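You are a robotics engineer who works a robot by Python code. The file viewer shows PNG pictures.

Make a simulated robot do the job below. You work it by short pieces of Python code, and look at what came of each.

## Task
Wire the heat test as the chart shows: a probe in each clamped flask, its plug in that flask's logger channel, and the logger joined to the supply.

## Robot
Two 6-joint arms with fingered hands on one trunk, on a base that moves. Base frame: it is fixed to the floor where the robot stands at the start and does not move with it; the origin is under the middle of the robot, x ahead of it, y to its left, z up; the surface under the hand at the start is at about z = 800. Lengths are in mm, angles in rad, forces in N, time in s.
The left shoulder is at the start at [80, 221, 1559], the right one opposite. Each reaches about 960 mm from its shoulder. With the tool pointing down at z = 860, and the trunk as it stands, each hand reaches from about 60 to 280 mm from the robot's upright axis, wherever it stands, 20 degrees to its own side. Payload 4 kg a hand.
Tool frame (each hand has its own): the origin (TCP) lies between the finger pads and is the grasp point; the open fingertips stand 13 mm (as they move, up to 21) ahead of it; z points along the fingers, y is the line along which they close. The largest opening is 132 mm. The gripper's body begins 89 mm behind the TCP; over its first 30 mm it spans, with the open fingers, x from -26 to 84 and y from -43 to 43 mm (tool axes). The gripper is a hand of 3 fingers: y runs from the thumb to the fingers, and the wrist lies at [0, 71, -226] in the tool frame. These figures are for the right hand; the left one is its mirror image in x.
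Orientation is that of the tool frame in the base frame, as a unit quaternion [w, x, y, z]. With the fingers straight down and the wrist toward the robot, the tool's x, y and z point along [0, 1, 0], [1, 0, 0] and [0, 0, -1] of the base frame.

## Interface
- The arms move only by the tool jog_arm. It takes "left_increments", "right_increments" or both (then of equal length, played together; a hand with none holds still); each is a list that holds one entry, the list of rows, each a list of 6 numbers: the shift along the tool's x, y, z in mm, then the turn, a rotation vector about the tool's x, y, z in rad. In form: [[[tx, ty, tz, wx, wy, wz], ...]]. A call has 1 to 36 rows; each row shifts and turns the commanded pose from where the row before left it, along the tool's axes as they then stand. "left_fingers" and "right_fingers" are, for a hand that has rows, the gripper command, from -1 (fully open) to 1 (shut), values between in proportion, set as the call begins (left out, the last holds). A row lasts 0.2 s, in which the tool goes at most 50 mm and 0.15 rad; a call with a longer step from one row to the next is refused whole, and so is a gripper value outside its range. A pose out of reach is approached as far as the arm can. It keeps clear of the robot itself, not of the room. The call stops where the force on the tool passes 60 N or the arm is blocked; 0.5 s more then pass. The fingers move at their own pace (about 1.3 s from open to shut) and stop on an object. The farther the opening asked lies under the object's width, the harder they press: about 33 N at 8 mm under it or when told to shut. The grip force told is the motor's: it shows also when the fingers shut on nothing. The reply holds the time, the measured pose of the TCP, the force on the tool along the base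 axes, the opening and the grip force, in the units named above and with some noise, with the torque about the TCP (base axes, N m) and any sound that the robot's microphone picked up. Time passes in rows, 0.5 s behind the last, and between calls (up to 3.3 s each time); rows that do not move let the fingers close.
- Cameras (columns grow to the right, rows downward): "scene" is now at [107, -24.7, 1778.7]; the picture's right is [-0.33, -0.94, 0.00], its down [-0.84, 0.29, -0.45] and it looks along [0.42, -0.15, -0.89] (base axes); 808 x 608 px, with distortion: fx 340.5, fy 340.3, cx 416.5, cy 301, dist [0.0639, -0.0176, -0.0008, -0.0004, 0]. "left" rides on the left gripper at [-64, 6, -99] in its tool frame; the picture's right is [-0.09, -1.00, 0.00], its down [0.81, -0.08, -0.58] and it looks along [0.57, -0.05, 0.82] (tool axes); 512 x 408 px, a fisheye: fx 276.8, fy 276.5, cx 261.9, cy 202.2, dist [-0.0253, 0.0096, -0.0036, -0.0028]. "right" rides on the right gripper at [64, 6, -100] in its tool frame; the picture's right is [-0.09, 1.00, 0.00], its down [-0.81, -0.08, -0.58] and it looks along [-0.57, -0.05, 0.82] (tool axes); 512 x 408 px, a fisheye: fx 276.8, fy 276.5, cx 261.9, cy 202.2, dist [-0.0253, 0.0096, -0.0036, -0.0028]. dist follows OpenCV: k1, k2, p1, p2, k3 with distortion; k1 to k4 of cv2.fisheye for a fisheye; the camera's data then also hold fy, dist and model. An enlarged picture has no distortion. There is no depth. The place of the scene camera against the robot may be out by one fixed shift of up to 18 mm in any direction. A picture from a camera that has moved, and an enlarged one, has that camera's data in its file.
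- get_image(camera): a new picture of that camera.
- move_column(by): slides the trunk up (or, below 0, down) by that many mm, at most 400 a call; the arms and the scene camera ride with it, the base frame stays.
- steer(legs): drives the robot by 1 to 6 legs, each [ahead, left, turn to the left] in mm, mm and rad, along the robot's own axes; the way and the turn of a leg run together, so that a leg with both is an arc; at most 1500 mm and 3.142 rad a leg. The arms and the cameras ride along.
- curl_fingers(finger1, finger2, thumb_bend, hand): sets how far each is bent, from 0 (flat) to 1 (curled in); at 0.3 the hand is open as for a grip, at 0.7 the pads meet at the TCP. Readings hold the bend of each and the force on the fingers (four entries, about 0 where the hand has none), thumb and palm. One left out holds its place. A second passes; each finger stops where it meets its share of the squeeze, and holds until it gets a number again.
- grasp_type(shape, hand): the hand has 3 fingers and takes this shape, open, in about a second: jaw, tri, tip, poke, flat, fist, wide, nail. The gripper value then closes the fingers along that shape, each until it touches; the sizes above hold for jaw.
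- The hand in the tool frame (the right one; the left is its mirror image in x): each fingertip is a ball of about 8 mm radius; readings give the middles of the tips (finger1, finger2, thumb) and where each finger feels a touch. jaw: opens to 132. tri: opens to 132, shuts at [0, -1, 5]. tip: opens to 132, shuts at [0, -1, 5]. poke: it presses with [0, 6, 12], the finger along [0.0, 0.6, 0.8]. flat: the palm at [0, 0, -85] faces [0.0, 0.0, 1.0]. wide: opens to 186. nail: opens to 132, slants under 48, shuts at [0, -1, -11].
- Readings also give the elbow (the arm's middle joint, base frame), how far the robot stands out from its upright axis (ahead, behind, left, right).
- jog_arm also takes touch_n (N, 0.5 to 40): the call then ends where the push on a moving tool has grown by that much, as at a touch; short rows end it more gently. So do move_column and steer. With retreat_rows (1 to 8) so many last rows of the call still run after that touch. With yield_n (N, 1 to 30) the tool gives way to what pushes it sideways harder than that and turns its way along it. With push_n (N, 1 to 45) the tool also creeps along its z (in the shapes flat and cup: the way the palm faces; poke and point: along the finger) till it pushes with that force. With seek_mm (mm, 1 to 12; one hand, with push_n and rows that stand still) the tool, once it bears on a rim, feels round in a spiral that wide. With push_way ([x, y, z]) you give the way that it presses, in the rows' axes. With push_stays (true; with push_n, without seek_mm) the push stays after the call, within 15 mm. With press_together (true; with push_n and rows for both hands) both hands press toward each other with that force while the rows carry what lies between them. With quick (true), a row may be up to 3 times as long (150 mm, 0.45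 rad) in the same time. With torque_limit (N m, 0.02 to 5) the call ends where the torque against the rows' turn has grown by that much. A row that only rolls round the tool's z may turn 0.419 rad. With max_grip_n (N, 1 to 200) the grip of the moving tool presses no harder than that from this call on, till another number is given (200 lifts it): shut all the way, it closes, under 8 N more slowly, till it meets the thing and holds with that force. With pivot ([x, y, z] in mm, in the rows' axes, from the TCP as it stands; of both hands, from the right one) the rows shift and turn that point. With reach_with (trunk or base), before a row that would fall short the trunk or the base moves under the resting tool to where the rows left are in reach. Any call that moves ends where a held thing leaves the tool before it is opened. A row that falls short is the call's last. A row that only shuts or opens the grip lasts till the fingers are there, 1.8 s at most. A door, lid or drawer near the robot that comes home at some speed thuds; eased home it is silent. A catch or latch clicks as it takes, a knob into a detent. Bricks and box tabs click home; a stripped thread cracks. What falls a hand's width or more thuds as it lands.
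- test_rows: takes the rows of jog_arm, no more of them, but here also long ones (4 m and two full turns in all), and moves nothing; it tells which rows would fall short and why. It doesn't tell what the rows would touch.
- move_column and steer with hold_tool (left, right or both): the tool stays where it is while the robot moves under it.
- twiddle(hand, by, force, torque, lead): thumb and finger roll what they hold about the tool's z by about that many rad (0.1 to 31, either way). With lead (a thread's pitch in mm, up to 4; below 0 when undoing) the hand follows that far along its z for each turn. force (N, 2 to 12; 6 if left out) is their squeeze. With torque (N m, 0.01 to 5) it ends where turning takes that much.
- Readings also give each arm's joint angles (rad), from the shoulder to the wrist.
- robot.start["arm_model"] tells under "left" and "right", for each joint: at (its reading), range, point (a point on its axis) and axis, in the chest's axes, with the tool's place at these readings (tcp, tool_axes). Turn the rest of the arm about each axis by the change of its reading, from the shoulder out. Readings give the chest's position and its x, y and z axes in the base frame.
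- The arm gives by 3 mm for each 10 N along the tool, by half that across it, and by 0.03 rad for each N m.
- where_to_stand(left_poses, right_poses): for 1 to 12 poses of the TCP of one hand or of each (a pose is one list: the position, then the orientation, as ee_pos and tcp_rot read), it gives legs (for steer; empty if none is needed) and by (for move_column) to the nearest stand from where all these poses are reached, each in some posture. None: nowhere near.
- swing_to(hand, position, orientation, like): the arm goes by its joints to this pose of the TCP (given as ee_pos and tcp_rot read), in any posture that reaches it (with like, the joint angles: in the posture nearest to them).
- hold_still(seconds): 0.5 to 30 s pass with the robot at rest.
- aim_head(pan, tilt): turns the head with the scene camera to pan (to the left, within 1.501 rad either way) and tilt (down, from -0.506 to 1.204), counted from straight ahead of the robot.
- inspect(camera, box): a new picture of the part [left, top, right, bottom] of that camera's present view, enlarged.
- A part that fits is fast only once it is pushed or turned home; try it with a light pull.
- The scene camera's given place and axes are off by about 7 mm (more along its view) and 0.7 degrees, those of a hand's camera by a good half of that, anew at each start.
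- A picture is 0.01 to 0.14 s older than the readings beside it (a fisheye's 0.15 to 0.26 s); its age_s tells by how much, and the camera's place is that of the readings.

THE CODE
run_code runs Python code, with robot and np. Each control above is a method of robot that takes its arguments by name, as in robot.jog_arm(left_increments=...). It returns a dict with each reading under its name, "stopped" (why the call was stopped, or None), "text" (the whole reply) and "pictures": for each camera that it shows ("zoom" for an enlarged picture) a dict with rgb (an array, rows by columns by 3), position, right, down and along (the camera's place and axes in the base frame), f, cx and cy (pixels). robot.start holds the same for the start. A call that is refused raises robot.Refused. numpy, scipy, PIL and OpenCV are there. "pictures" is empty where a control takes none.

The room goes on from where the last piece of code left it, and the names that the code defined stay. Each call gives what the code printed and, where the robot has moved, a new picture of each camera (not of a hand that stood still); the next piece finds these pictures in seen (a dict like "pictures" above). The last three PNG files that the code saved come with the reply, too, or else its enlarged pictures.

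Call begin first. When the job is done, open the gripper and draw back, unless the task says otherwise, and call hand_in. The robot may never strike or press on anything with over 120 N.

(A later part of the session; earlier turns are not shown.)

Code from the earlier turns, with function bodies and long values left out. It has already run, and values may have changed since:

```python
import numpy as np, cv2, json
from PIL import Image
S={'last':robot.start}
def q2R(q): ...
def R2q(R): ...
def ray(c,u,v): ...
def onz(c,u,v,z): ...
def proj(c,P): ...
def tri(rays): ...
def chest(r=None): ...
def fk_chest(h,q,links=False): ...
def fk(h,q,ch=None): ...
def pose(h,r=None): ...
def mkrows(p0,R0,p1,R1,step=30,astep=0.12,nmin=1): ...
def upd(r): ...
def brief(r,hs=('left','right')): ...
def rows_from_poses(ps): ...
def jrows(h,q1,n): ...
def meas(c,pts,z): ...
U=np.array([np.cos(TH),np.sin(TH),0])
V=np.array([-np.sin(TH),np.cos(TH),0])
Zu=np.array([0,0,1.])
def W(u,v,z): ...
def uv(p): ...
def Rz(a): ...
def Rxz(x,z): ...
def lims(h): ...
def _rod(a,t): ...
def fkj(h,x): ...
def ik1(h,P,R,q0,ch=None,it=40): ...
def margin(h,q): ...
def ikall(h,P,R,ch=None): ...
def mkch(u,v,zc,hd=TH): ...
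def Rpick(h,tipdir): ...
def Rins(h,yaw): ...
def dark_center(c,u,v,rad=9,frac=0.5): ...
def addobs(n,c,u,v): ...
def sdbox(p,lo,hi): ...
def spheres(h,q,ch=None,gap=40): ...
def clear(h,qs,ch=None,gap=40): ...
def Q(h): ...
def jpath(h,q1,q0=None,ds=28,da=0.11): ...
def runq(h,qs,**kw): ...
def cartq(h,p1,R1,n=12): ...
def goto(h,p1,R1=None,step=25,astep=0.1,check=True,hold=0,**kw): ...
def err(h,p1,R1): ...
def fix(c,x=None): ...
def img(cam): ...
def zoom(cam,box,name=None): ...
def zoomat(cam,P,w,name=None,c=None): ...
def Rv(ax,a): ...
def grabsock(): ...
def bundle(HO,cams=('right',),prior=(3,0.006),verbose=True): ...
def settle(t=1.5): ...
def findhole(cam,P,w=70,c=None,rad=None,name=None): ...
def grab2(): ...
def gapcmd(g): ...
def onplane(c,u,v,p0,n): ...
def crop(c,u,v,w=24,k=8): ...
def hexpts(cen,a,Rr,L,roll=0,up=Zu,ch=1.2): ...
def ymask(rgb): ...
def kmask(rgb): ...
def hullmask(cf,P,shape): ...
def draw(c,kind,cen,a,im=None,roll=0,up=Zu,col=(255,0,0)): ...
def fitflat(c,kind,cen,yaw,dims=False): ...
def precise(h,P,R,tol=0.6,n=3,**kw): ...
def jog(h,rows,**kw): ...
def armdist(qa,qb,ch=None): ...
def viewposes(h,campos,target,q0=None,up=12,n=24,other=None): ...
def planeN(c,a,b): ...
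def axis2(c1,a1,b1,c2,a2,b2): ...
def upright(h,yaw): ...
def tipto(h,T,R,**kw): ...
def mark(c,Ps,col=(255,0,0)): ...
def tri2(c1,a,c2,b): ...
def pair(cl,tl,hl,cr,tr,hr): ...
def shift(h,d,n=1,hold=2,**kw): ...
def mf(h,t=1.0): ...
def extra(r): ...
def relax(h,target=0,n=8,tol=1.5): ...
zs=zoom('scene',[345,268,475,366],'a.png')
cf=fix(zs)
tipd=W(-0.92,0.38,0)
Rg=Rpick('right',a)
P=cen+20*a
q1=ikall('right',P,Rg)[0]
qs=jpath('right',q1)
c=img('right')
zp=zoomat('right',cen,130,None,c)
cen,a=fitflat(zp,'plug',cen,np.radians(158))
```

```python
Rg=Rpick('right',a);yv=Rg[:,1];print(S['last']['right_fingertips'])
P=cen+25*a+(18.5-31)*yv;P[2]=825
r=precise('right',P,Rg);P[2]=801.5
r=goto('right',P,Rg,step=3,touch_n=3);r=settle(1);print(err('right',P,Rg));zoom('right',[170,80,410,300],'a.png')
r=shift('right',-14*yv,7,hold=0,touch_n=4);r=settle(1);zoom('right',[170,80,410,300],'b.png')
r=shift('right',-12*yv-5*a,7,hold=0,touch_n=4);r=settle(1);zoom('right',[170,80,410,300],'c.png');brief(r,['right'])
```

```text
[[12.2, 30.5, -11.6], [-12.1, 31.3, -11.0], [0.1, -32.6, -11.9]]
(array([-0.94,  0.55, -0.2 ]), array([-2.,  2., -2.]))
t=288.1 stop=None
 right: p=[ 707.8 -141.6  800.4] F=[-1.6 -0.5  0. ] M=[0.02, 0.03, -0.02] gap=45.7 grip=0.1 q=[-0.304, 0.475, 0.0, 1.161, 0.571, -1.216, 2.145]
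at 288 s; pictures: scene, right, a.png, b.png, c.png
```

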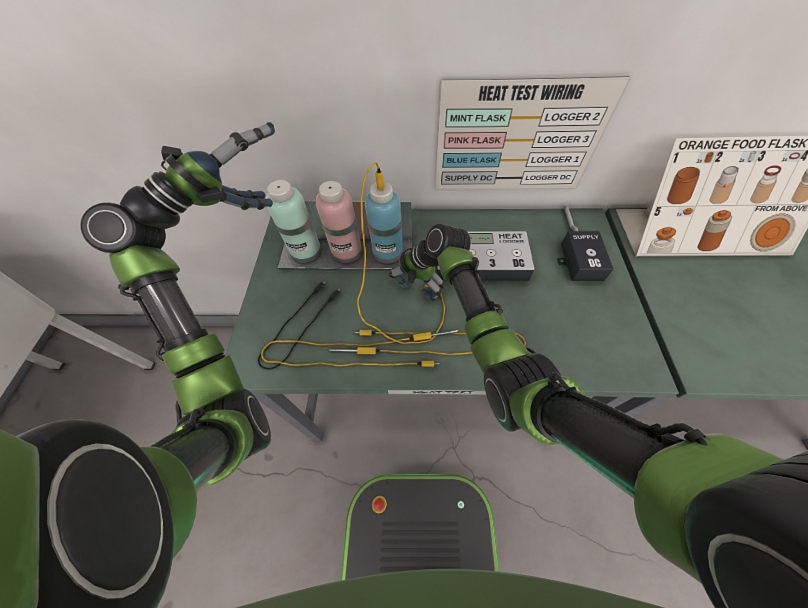

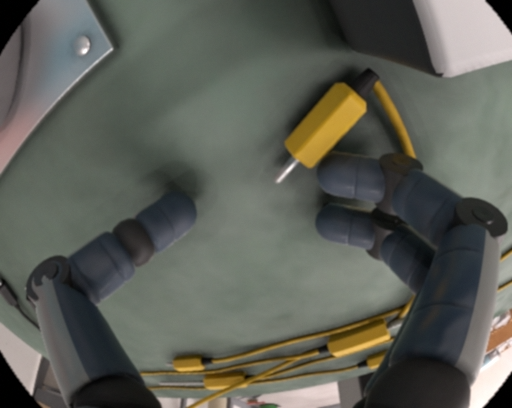

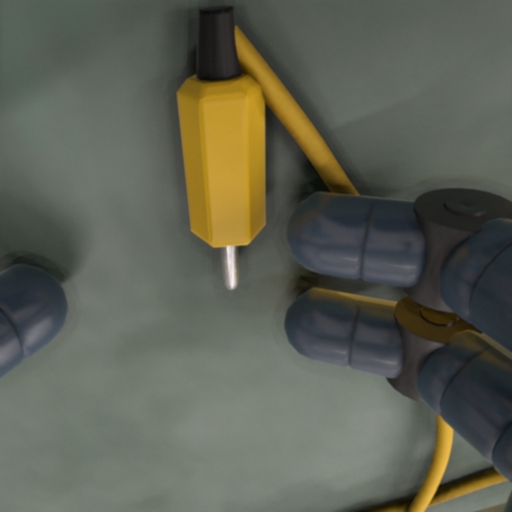

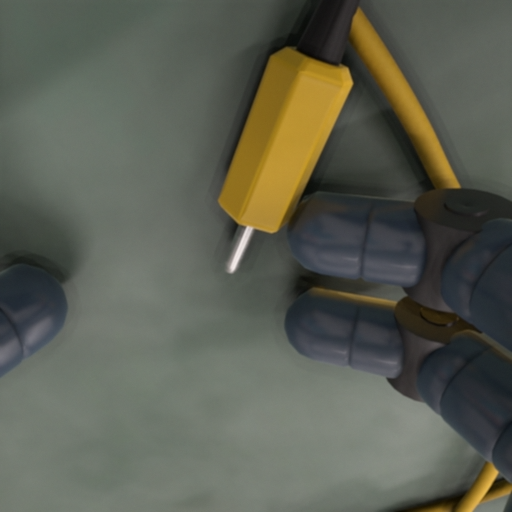

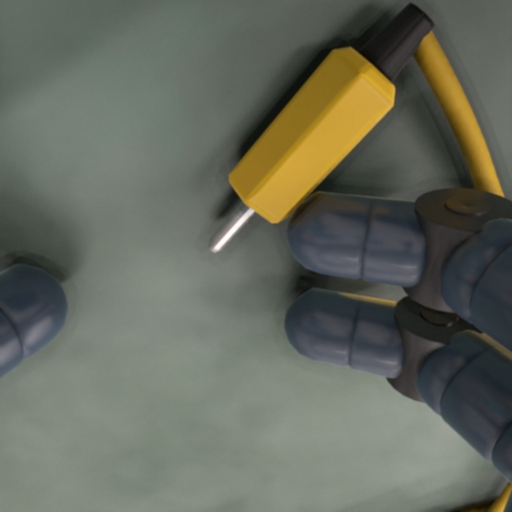

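```python
r=shift('right',4*yv+3*a,2,hold=0);r=shift('right',W(0,0,60),6,hold=0);r=settle(2)
c=img('right');zp=zoomat('right',W(640,-398,804),140,None,c);cen,a=fitflat(zp,'plug',W(640,-398,804),np.radians(116))
Image.fromarray(draw(zp,'plug',cen,a)).save('a.png')
for rv in (-374,-280,-220):
    for dy in (0,-8):
        s=ikall('right',np.r_[cen[:2],799],Rpick('right',Rz(np.radians(dy))@a),mkch(-13,rv,1360));print(rv,dy,s[0],clear('right',s[:1],mkch(-13,rv,1360),gap=22))
```

```text
plug cen [ 638.45 -402.85  803.54] yaw 117.2 R,L 7.55 30 misfit 0.02
-374 0 [-0.3   0.42  0.    1.23  0.13 -0.97  2.93] {'table': (-11, 'f2', 0), 'flasks': (47, 'kt', 0), 'logger': (23, 'th', 0)}
-374 -8 [-0.32  0.42  0.    1.23  0.01 -0.96  3.13] {'table': (-11, 'f1', 0), 'flasks': (51, 'kt', 0), 'logger': (21, 'th', 0)}
-280 0 [-0.13  0.36  0.    1.32  0.26 -1.03  2.74] {'table': (-11, 'f1', 0), 'flasks': (47, 'kt', 0), 'logger': (23, 'th', 0)}
-280 -8 [-0.15  0.35  0.    1.33  0.14 -1.    2.92] {'table': (-11, 'f2', 0), 'flasks': (51, 'kt', 0), 'logger': (21, 'th', 0)}
-220 0 [-0.01  0.35  0.    1.34  0.33 -1.07  2.61] {'table': (-11, 'f1', 0), 'flasks': (47, 'kt', 0), 'logger': (23, 'th', 0)}
-220 -8 [-0.03  0.34  0.    1.35  0.23 -1.03  2.79] {'table': (-11, 'f1', 0), 'flasks': (51, 'kt', 0), 'logger': (21, 'th', 0)}
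at 292 s; pictures: scene, right, a.png
```

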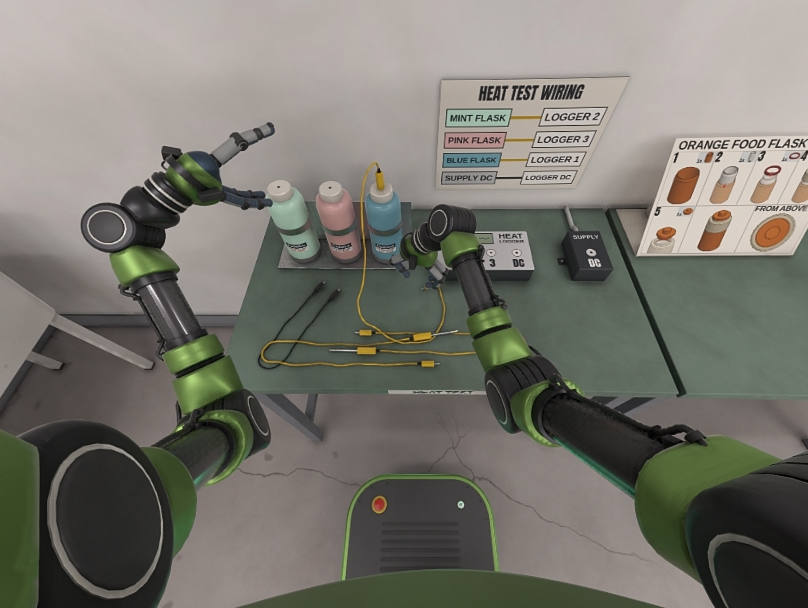

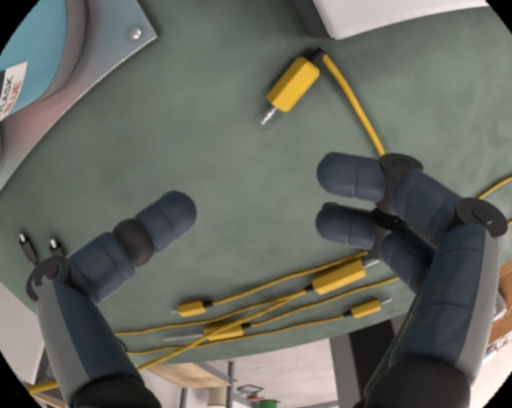

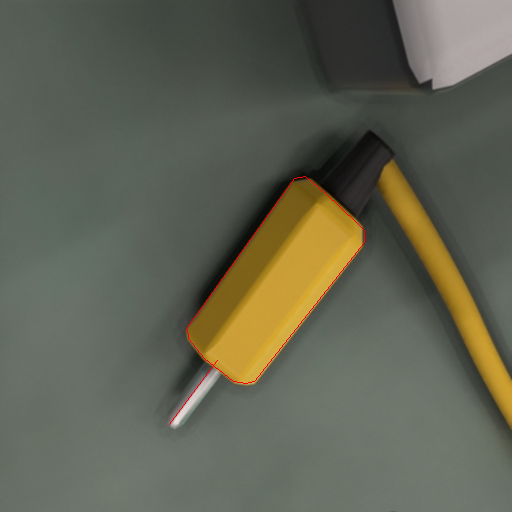

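```python
def intool(h,P):
    p,R=pose(h);return R.T@(P-p)
Rg=Rpick('right',Rz(np.radians(1.5))@a);P=cen+1*a-1.0*Rg[:,1];P[2]=860
r=goto('right',P,Rg,right_fingers=gapcmd(23),hold=3);P[2]=822
r=precise('right',P,Rg);r=settle(1.5);brief(r,['right'])
zp=zoomat('right',cen,150);cen,a=fitflat(zp,'plug',cen,np.radians(117));print(intool('right',cen))
Image.fromarray(draw(zp,'plug',cen,a)).save('a.png')
```

```text
t=298.5 stop=None
 right: p=[ 735.  -168.6  821.7] F=[ 0.5  0.  -1.1] M=[0.01, 0.06, 0.01] gap=23.1 grip=0.1 q=[-0.304, 0.414, 0.0, 1.318, 0.157, -1.052, 2.911]
plug cen [ 637.23 -401.71  803.54] yaw 117.1 R,L 7.55 30 misfit 0.083
[-0.6   0.29 18.17]
at 299 s; pictures: scene, right, a.png
```

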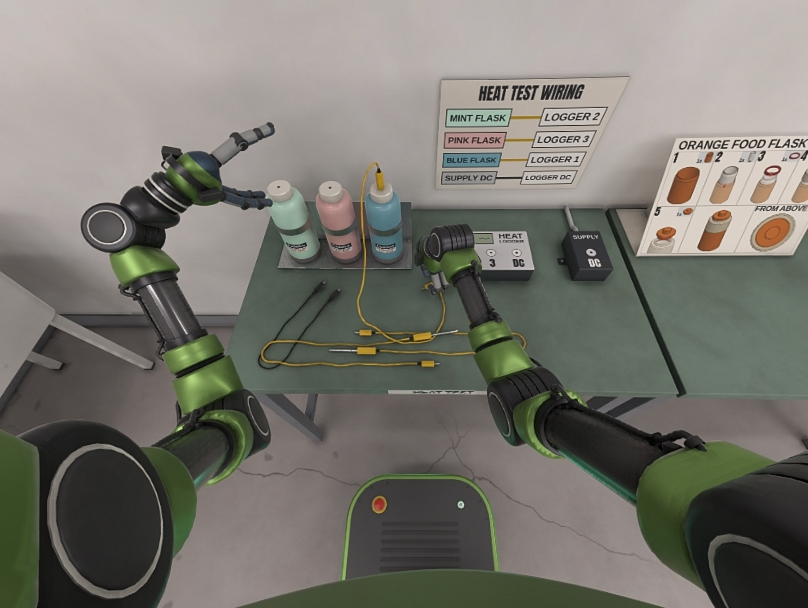

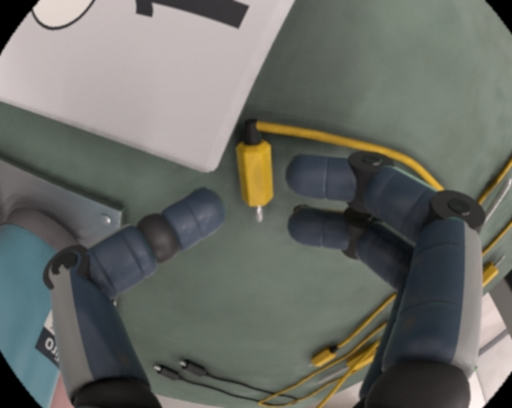

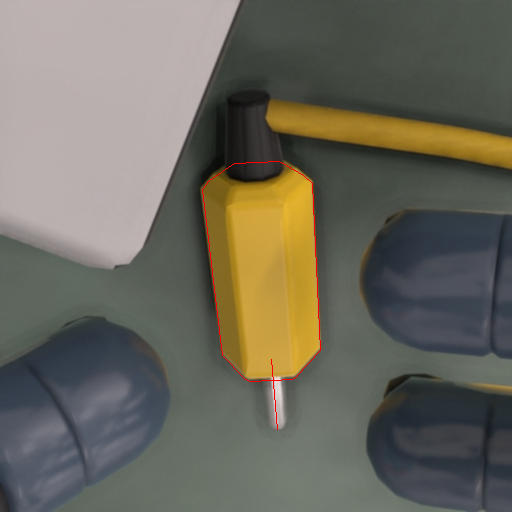

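```python
def nailgrab(h,grip=8,box=None,push=3):
    box=box or ([170,110,350,280] if h=='right' else [172,110,352,280])
    r=jog(h,[[0,0,1.2,0,0,0]]*30,touch_n=2.5);r=settle(.6);print('down',uv(pose(h)[0]),r[h+'_finger forces'])
    ims=[zoom(h,box)['rgb']]
    r=jog(h,[[0]*6]*4,push_n=push)
    r=jog(h,[[0]*6]*8,push_n=push,max_grip_n=grip,**{h+'_fingers':1.0});print('shut',uv(pose(h)[0]),r[h+'_finger_gap'],r[h+'_gripper_force'],r[h+'_fingertips'],r[h+'_finger forces'])
    ims.append(zoom(h,box)['rgb'])
    r=jog(h,[[0,0,-4,0,0,0]]*3);print(r['stopped']);r=settle(1.5);print('lift',uv(pose(h)[0]),r[h+'_finger_gap'],r[h+'_gripper_force'],r[h+'_fingertips'],r[h+'_finger forces'],r.get(h+'_touch'))
    ims.append(zoom(h,box)['rgb']);Image.fromarray(np.hstack(ims)).save('a.png')
nailgrab('right')
```

```text
down [ 636.71 -401.94  798.9 ] [0.0, 0.1, 0.0, 0.0, 0.0, 0.0]
shut [ 637.23 -403.18  798.6 ] 11.0 5.3 [[12.7, 12.2, -10.8], [-12.0, 14.0, -12.2], [0.1, -14.2, -13.5]] [1.9, 2.7, 0.0, 0.0, 6.0, 0.1]
None
lift [ 636.85 -403.37  807.8 ] 8.4 7.8 [[12.7, 12.2, -10.8], [-12.2, 12.1, -10.4], [-0.5, -11.1, -12.7]] [2.6, 2.7, 0.0, 0.0, 4.8, 0.1] [[9.3, 6.2, -6.0], [-12.4, 6.7, -6.0], [0.0, -6.2, -9.0]]
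at 310 s; pictures: scene, right, a.png
```

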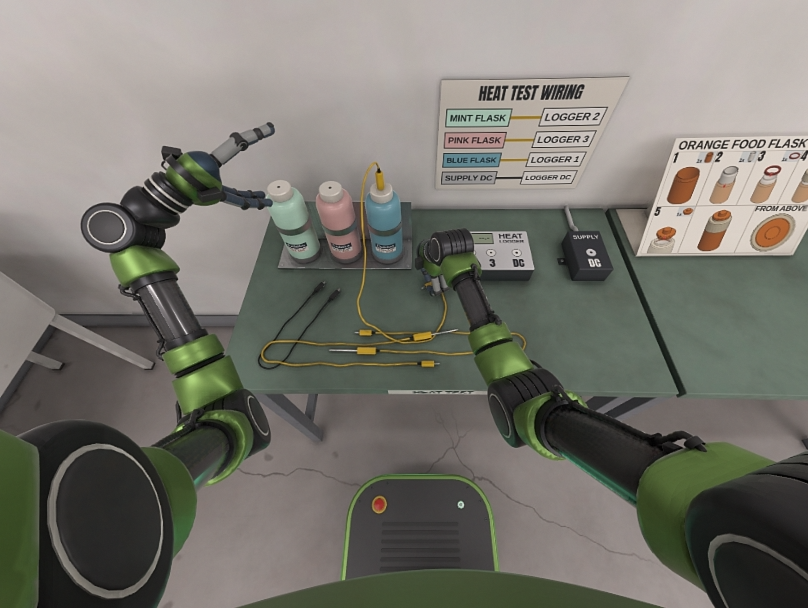

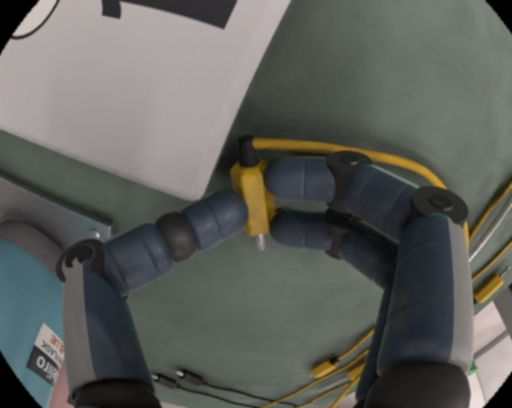

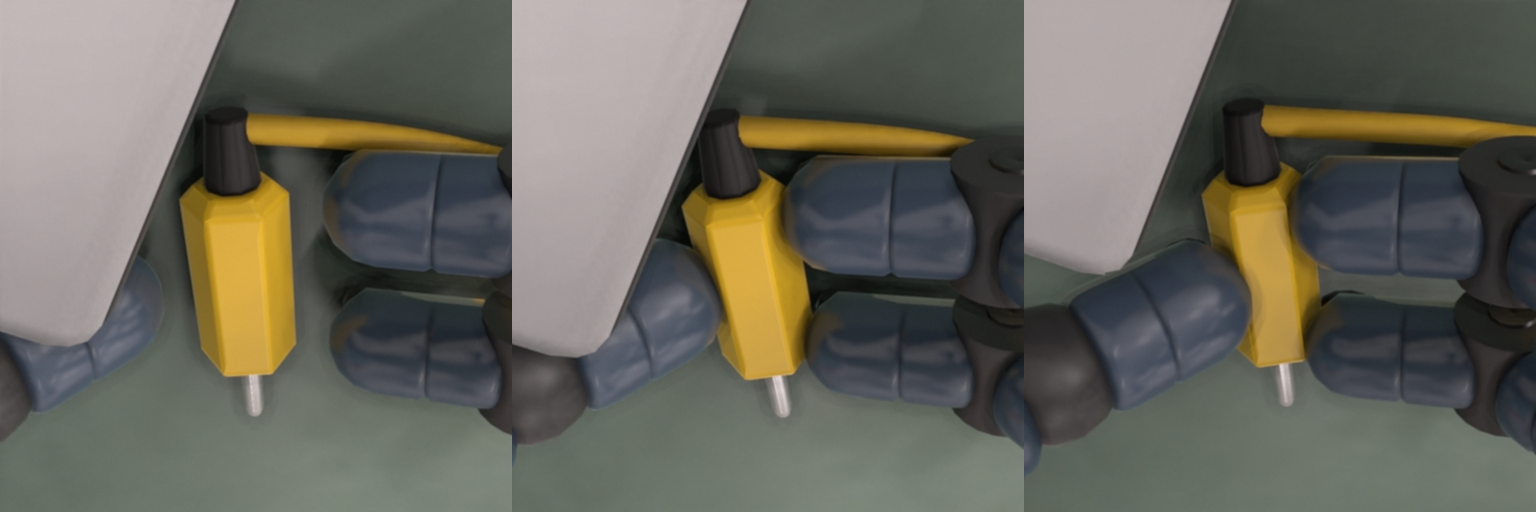

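```python
r=jog('right',[[0]*6]*4,right_fingers=1.0,max_grip_n=12)
r=shift('right',W(-12,0,25),4,hold=0);r=shift('right',W(-15,0,55),6,hold=0)
R1=Rpick('right',Rz(np.radians(165))@U)
r=goto('right',W(570,-480,910),R1,step=12,astep=0.06);brief(r,['right'])
R2=Rv(V,-0.6)@R1
r=goto('right',W(560,-590,990),R2,step=12,astep=0.06);r=settle(1);brief(r,['right'])
zoom('scene',[250,130,590,385],'a.png');
```

```text
t=317.4 stop=None
 right: p=[ 697.3 -261.3  908.8] F=[-0.5 -0.5 -0.4] M=[0.0, 0.04, -0.02] gap=6.5 grip=11.6 q=[-0.106, 0.332, 0.0, 1.702, 0.646, -1.698, 2.142]
t=321.4 stop=None
 right: p=[ 722.7 -373.4  989.3] F=[-0.8  0.5  0. ] M=[0.0, 0.01, 0.0] gap=6.4 grip=12.4 q=[0.18, 0.054, 0.0, 2.178, 0.796, -1.546, 1.709]
at 321 s; pictures: scene, right, a.png
```

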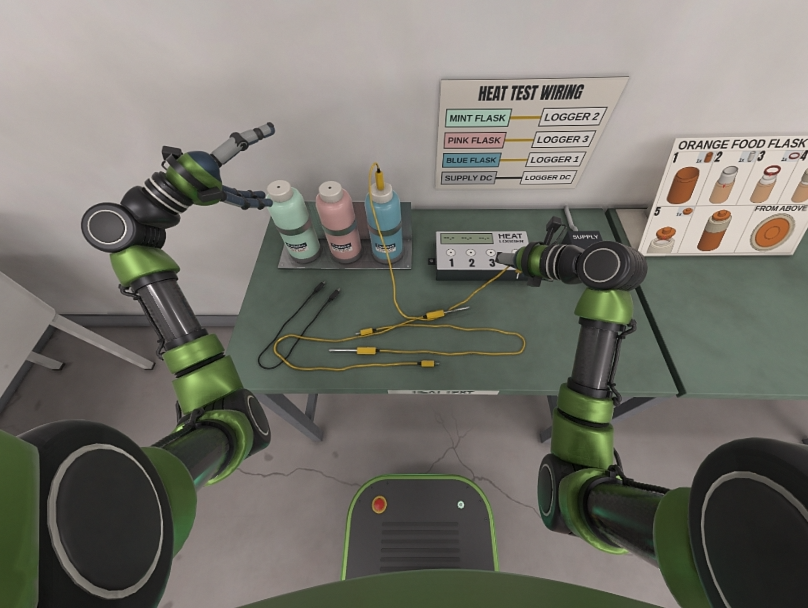

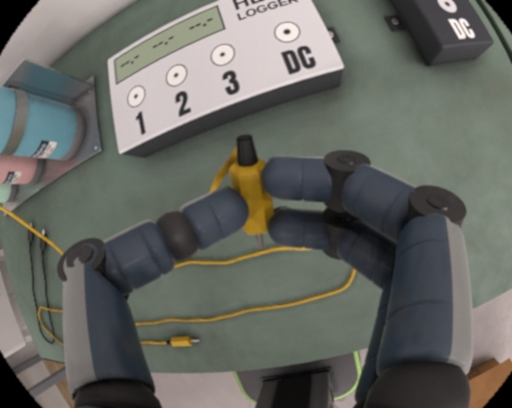

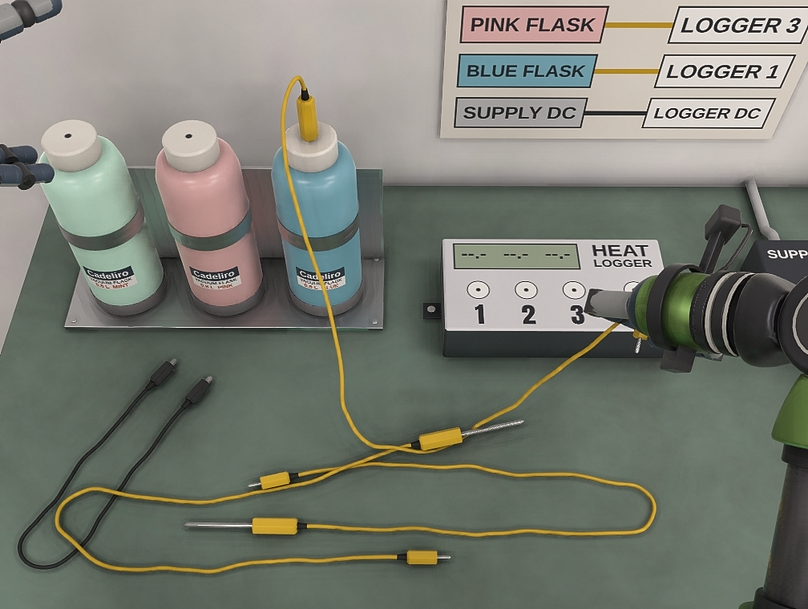

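```python
R2=Rv(V,-0.35)@R1
r=goto('right',W(565,-660,920),R2,step=12,astep=0.06)
r=goto('right',W(565,-720,840),R2,step=12,astep=0.06);brief(r,['right']);r=settle(.6);zoom('scene',[330,200,630,425],'a.png');
r=goto('right',W(450,-720,835),R2,step=12,astep=0.06);r=settle(.6);brief(r,['right'])
zoom('scene',[330,200,630,425],'b.png');
```

```text
t=326.6 stop=None
 right: p=[ 771.  -492.5  842.2] F=[-0.4 -0.7 -0.1] M=[0.02, 0.01, 0.03] gap=6.7 grip=11.9 q=[0.443, 0.175, 0.0, 1.658, 0.833, -1.635, 1.403]
t=330.3 stop=None
 right: p=[ 661.7 -529.9  833.5] F=[-0.7 -0.5  0.2] M=[-0.02, 0.0, 0.01] gap=6.7 grip=12.0 q=[0.592, -0.091, 0.0, 1.939, 0.867, -1.749, 1.33]
at 330 s; pictures: scene, right, a.png, b.png
```

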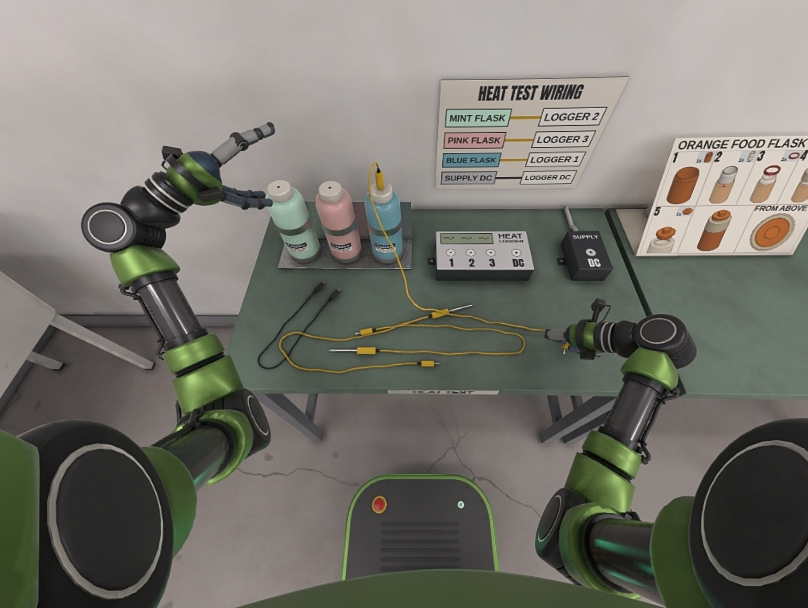

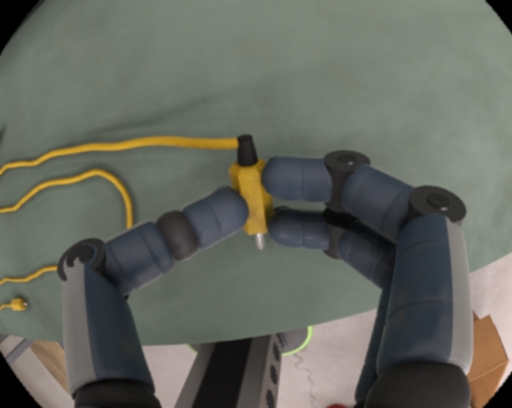

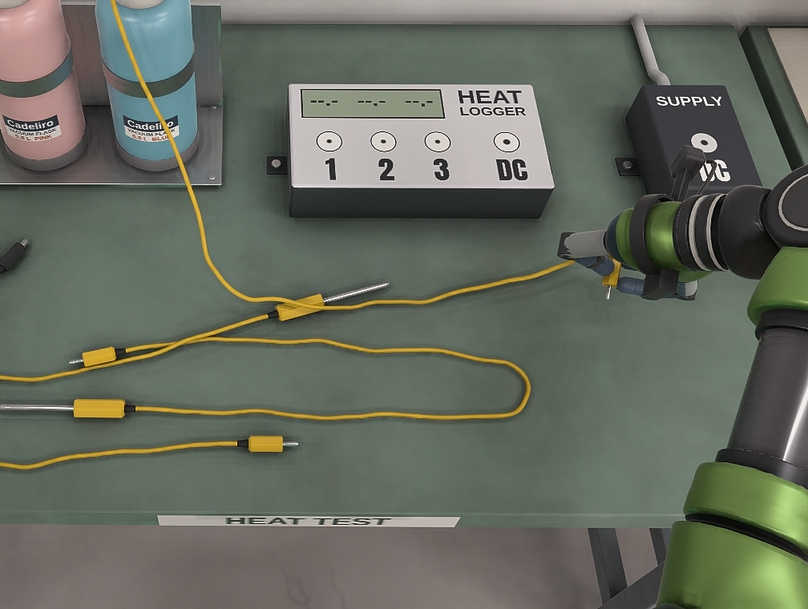

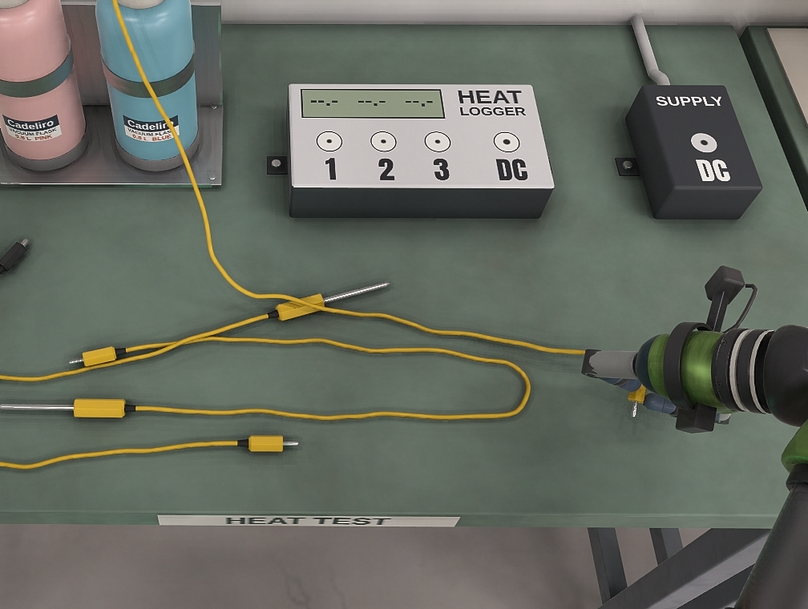

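```python
for yw in (165,150,140):
    Rt=Rpick('right',Rz(np.radians(yw))@U);print(yw,ikall('right',W(545,-690,799),Rt)[0])
Rg=Rpick('right',Rz(np.radians(160))@U)
r=goto('right',W(545,-700,860),Rg,step=12,astep=0.06)
r=precise('right',W(545,-700,812),Rg,step=8)
r=jog('right',[[0,0,1.0,0,0,0]]*20,touch_n=2.5);r=settle(.6);print(r['stopped'],uv(pose('right')[0]))
r=jog('right',[[0]*6]*5,right_fingers=gapcmd(24));r=jog('right',[[0,0,-4,0,0,0]]*5);r=settle(1.5)
p,R=pose('right');zp=zoomat('right',np.r_[p[:2],803.5],150);cen,a=fitflat(zp,'plug',np.r_[p[:2],803.5],np.radians(160));print(intool('right',cen))
Image.fromarray(draw(zp,'plug',cen,a)).save('a.png')
```

```text
165 [ 0.34  0.29  0.    1.43  0.71 -1.73  1.61]
150 [ 0.34  0.24  0.    1.5   0.68 -1.58  1.82]
140 [ 0.33  0.2   0.    1.55  0.65 -1.48  1.97]
None [ 545.05 -700.74  801.5 ]
plug cen [ 544.37 -700.05  803.54] yaw 161.1 R,L 7.55 30 misfit 0.098
[ 0.19  0.14 17.36]
at 345 s; pictures: scene, right, a.png
```

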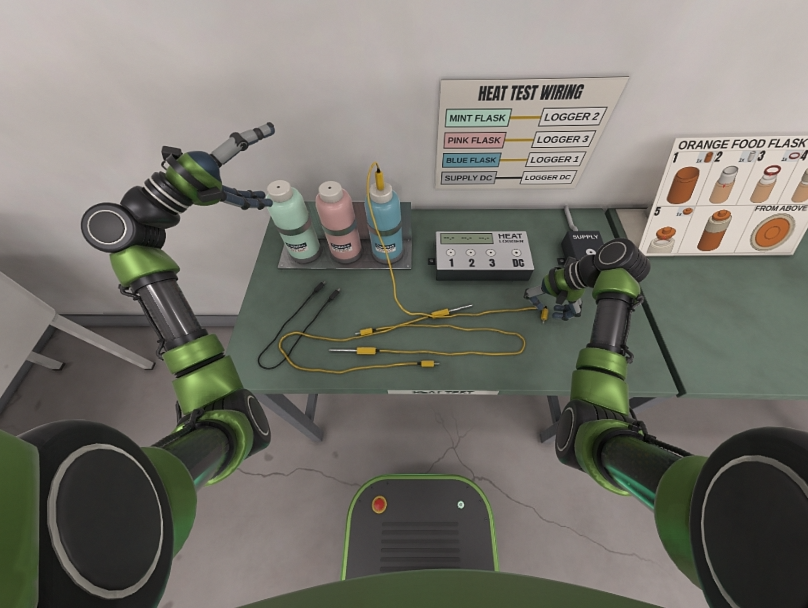

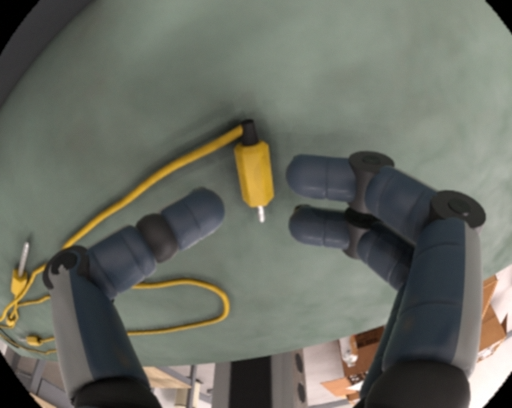

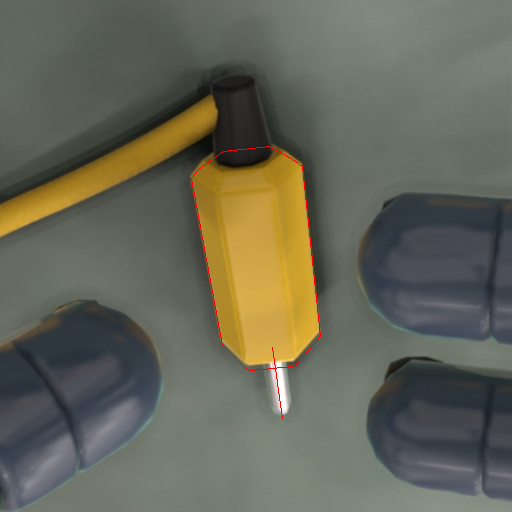

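```python
Rg=Rpick('right',a);P=cen-9.5*a+0.7*Rg[:,1];P[2]=820
r=precise('right',P,Rg,right_fingers=gapcmd(22));print(intool('right',cen))
nailgrab('right')
```

```text
[-9.24 -1.28 16.52]
down [ 552.37 -704.36  799.  ] [0.0, 0.1, 0.0, 0.1, 0.0, 0.1]
shut [ 553.44 -702.51  798.8 ] 8.5 5.4 [[11.6, 12.4, -10.8], [-12.5, 10.9, -11.3], [0.5, -13.7, -12.1]] [2.6, 2.4, 0.0, 0.0, 7.1, 0.1]
None
lift [ 552.07 -703.41  809.5 ] 6.0 7.8 [[12.0, 10.1, -10.5], [-12.1, 10.8, -10.3], [-0.5, -11.4, -12.8]] [2.1, 3.3, 0.1, 0.0, 4.6, 0.0] [[10.9, 4.8, -5.5], [-7.6, 4.5, -4.9], [-0.9, -5.0, -8.4]]
at 358 s; pictures: scene, right, a.png
```

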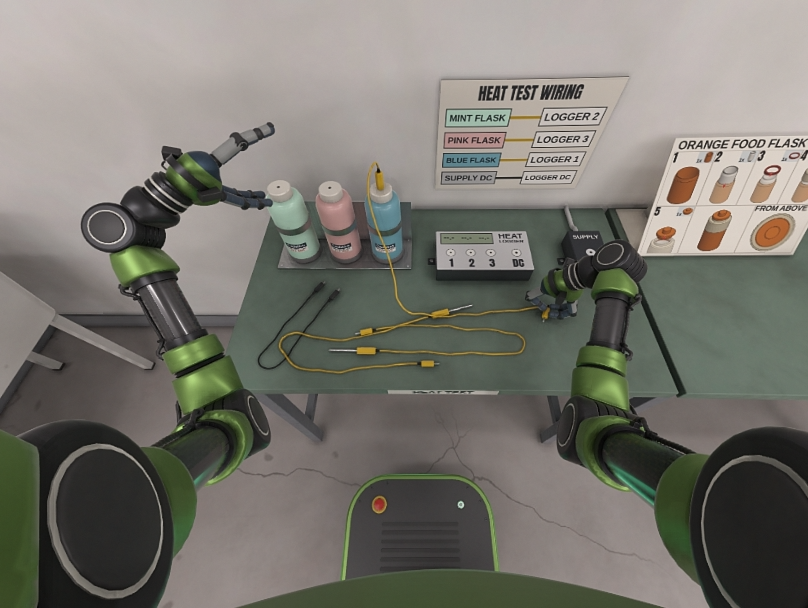

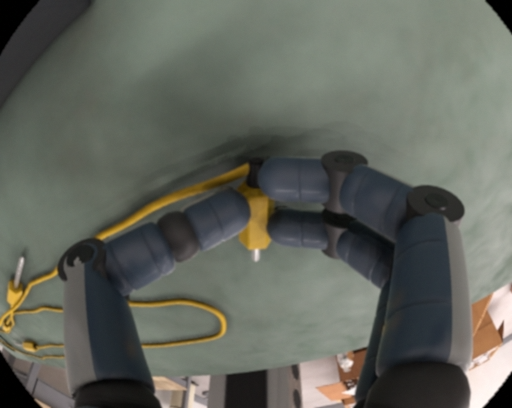

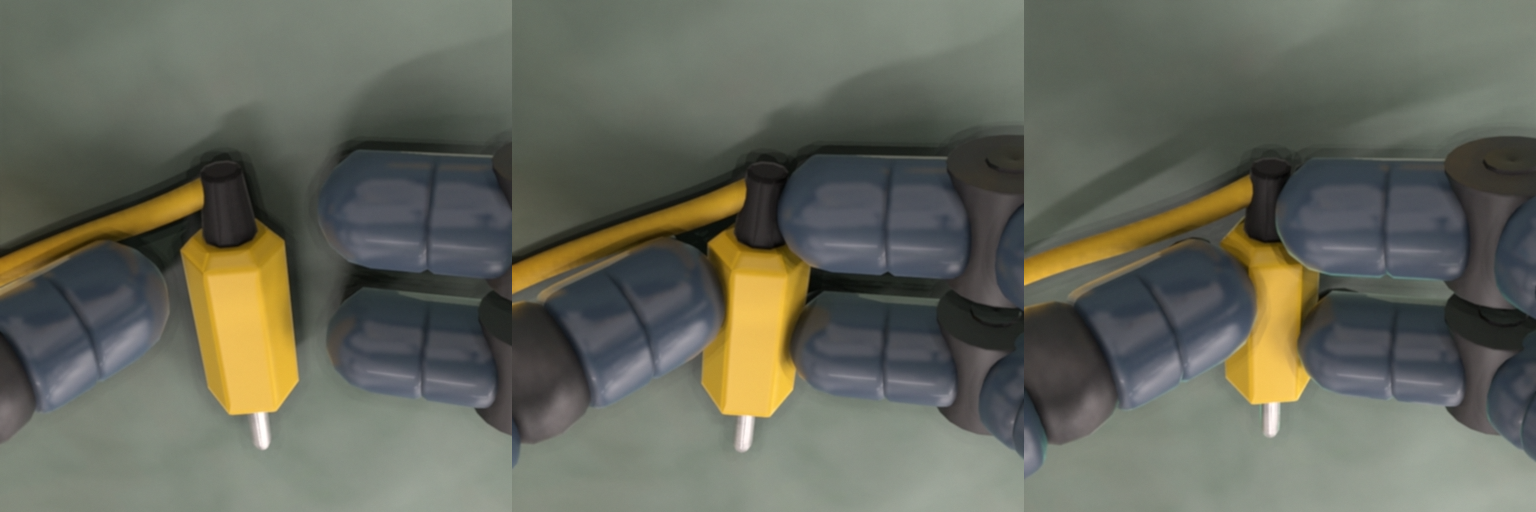

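```python
ims=[]
for g,t in ((13,1.5),(19,2),(19,6)):
    r=jog('right',[[0]*6]*6,right_fingers=1.0,max_grip_n=g);r=settle(t);print(r['right_finger_gap'],r['right_gripper_force'],r['right_fingertips'],r['right_finger forces'],r.get('right_touch'))
    ims.append(zoom('right',[190,130,330,270])['rgb'])
Image.fromarray(np.hstack(ims)).save('a.png')
```

```text
4.7 13.5 [[12.0, 10.1, -10.5], [-12.1, 10.8, -10.3], [-0.5, -10.1, -13.2]] [5.2, 6.2, 0.0, 0.0, 10.1, 0.0] [[9.1, 4.3, -4.7], [-8.6, 4.6, -3.5], [-0.6, -4.8, -8.8]]
3.6 19.1 [[12.2, 9.1, -10.9], [-12.0, 9.9, -9.9], [-0.5, -10.1, -13.2]] [8.3, 9.3, 0.0, 0.1, 16.5, 0.0] [[8.4, 3.5, -4.9], [-7.7, 5.1, -4.2], [-0.6, -5.7, -7.7]]
3.3 19.3 [[12.2, 9.1, -10.9], [-12.0, 9.9, -9.9], [-0.5, -10.1, -13.2]] [8.3, 9.6, 0.0, 0.0, 17.0, 0.1] [[7.6, 4.0, -3.9], [-8.2, 4.3, -3.4], [0.8, -5.2, -8.2]]
at 372 s; pictures: scene, a.png
```

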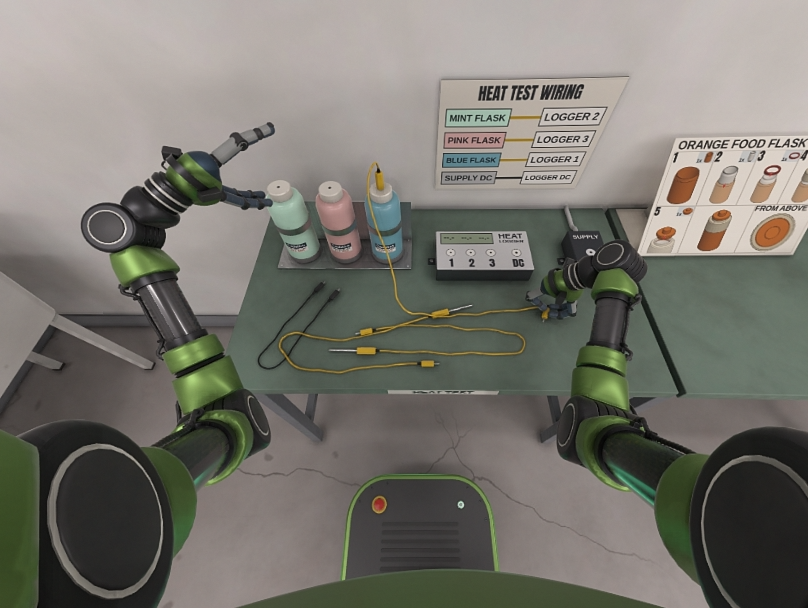

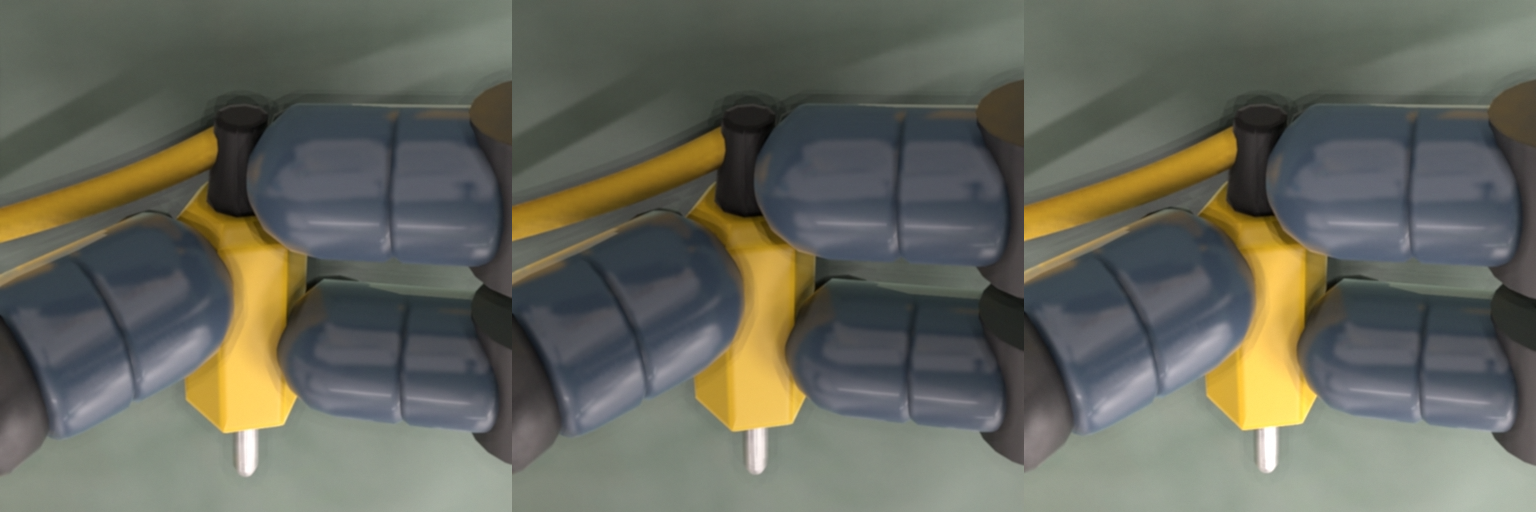

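```python
r=shift('right',W(0,0,70),6,hold=0)
R2=Rv(V,-0.7)@Rpick('right',Rz(np.radians(170))@U)
r=goto('right',W(600,-620,1020),R2,step=14,astep=0.06)
r=goto('right',W(690,-430,1090),Rins('right',0),step=14,astep=0.06);r=settle(2);brief(r,['right'])
p,R=pose('right');cl_=img('left')
zl=zoomat('left',p+R@[-15,0,-5],60,None,cl_);zr=zoomat('right',p+R@[-15,0,-5],100)
Image.fromarray(np.hstack([zl['rgb'],zr['rgb']])).save('a.png');Image.fromarray(cl_['rgb']).save('b.png')
```

```text
t=382.3 stop=None
 right: p=[ 793.1 -177.9 1090.7] F=[ 0.3  0.  -0.3] M=[0.02, -0.02, -0.04] gap=0.0 grip=19.0 q=[-0.241, 0.099, 0.0, 1.88, 0.895, -0.604, 0.777]
at 382 s; pictures: scene, right, a.png, b.png
```

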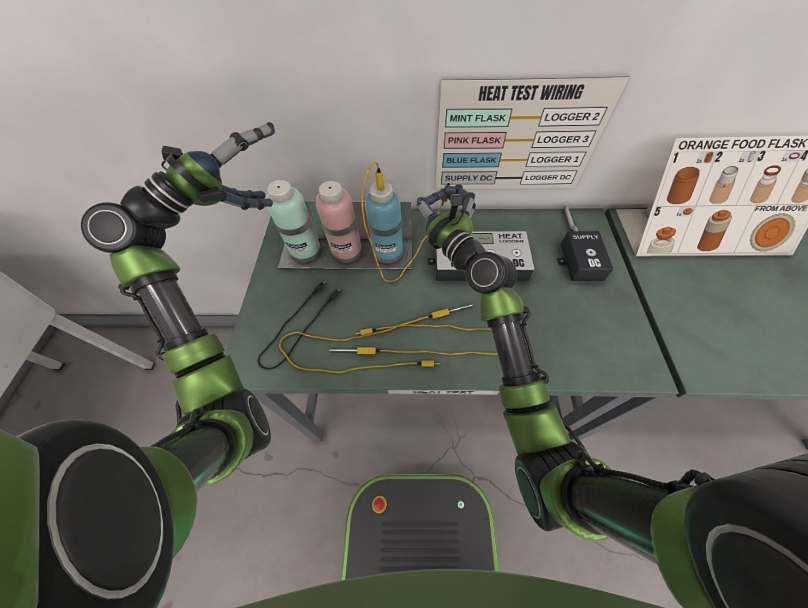

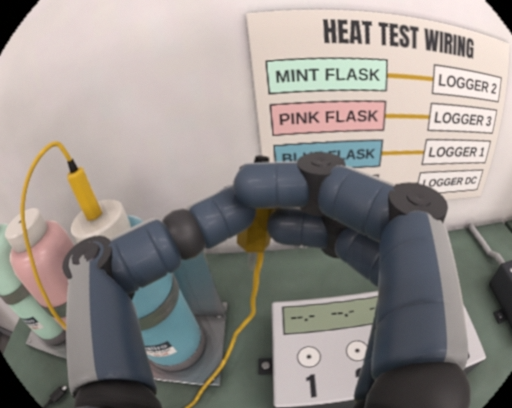

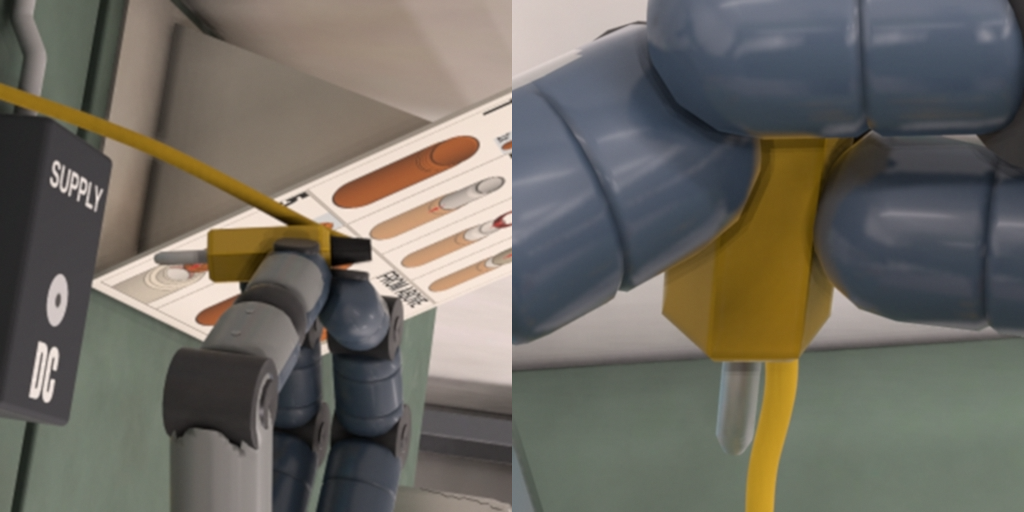

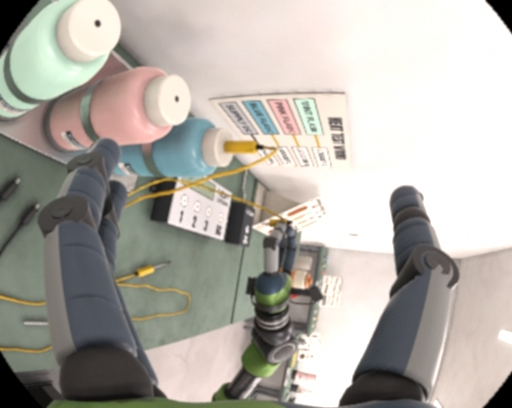

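```python
r=settle(2);print(r['right_fingertips'],r['right_finger forces'],r.get('right_touch'))
p,R=pose('right');cl_=img('left')
zl=zoomat('left',p+R@[-12,0,-5],36,None,cl_);zr=zoomat('right',p+R@[-5,0,-5],150)
zs=zoomat('scene',p+R@[-5,0,-5],70)
Image.fromarray(np.hstack([zl['rgb'],zr['rgb']])).save('a.png');Image.fromarray(zs['rgb']).save('b.png')
```

```text
[[11.8, 3.8, -11.8], [-12.0, 10.7, -10.5], [0.0, -9.0, -12.0]] [9.7, 20.1, 0.0, 0.0, 14.6, 0.0] [[7.1, 1.2, -7.1], [-8.3, 5.6, -2.9], [-3.5, -4.8, -5.6]]
at 384 s; pictures: scene, a.png, b.png
```

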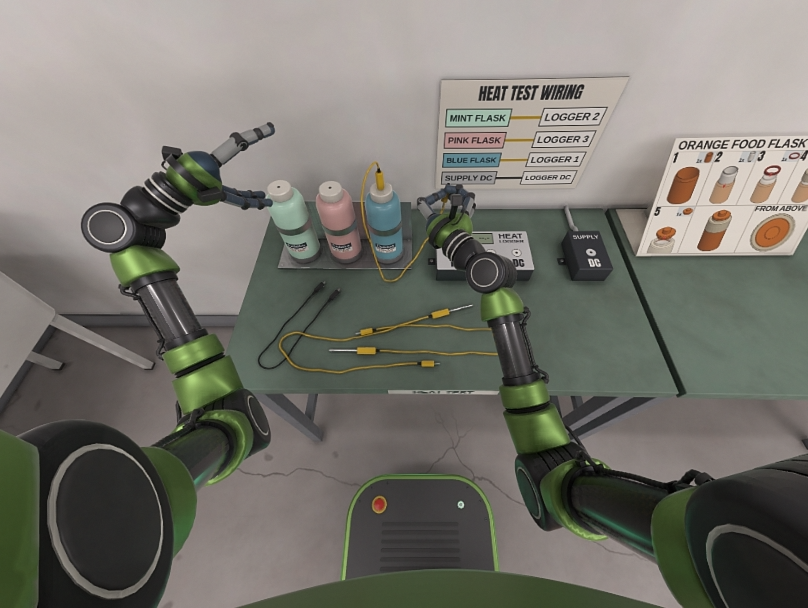

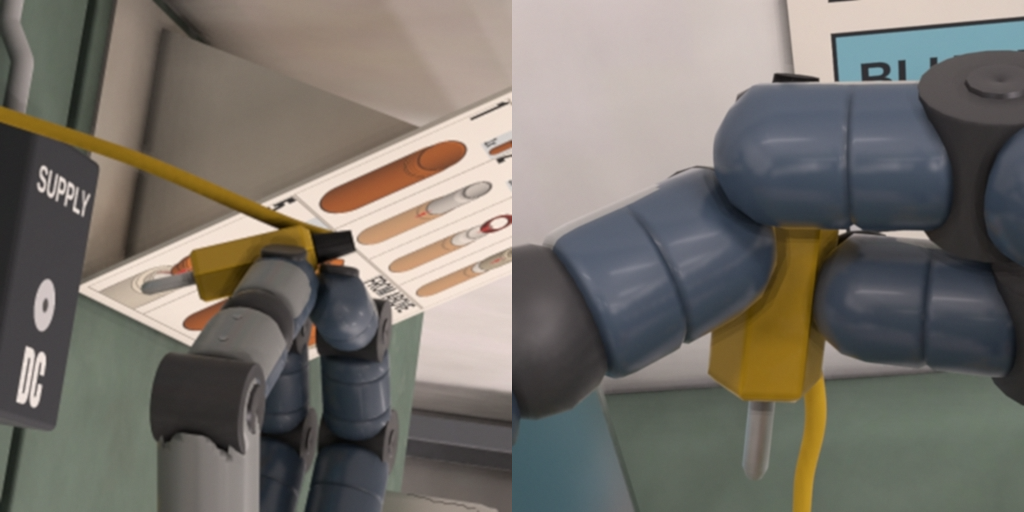

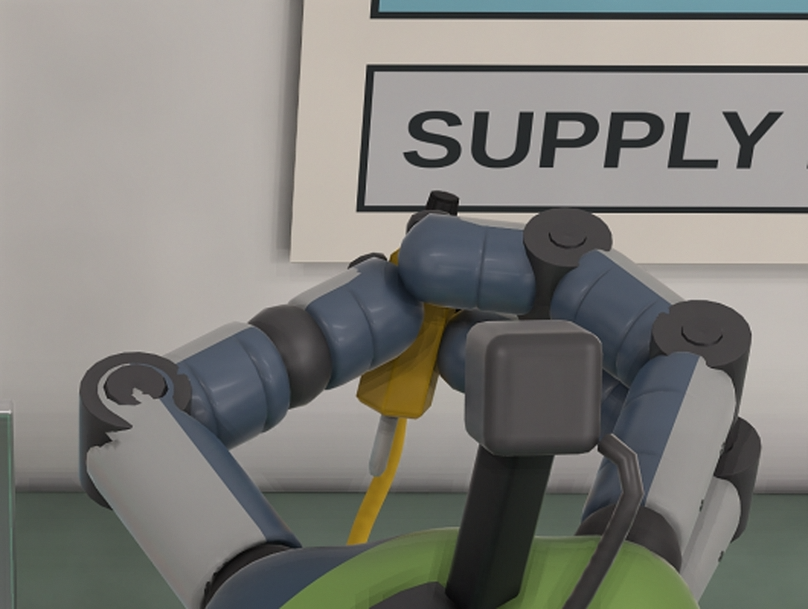

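```python
Rg=Rpick('right',Rz(np.radians(160))@U)
p,R=pose('right');R2=Rv(V,-0.8)@Rpick('right',Rz(np.radians(170))@U)
rows=mkrows(p,R,W(600,-600,900),R2,35,0.13)+mkrows(W(600,-600,900),R2,W(555,-680,822),Rg,25,0.12)
r=jog('right',rows,right_fingers=1.0,max_grip_n=9);print(r['stopped'],extra(r));brief(r,['right']);print(uv(pose('right')[0]),r['right_fingertips'],r['right_finger forces'])
zoom('right',[170,110,350,280],'a.png');
```

```text
None []
t=387.9 stop=None
 right: p=[ 751.  -458.2  822.4] F=[-0.5 -0.4 -0.1] M=[0.02, -0.02, 0.01] gap=1.2 grip=8.7 q=[0.316, 0.283, 0.0, 1.513, 0.71, -1.717, 1.744]
[ 557.25 -680.75  822.4 ] [[11.7, 6.9, -11.6], [-12.0, 9.7, -10.0], [-0.3, -9.7, -12.0]] [0.3, 7.8, 0.0, 0.0, 7.7, 0.0]
at 388 s; pictures: scene, right, a.png
```

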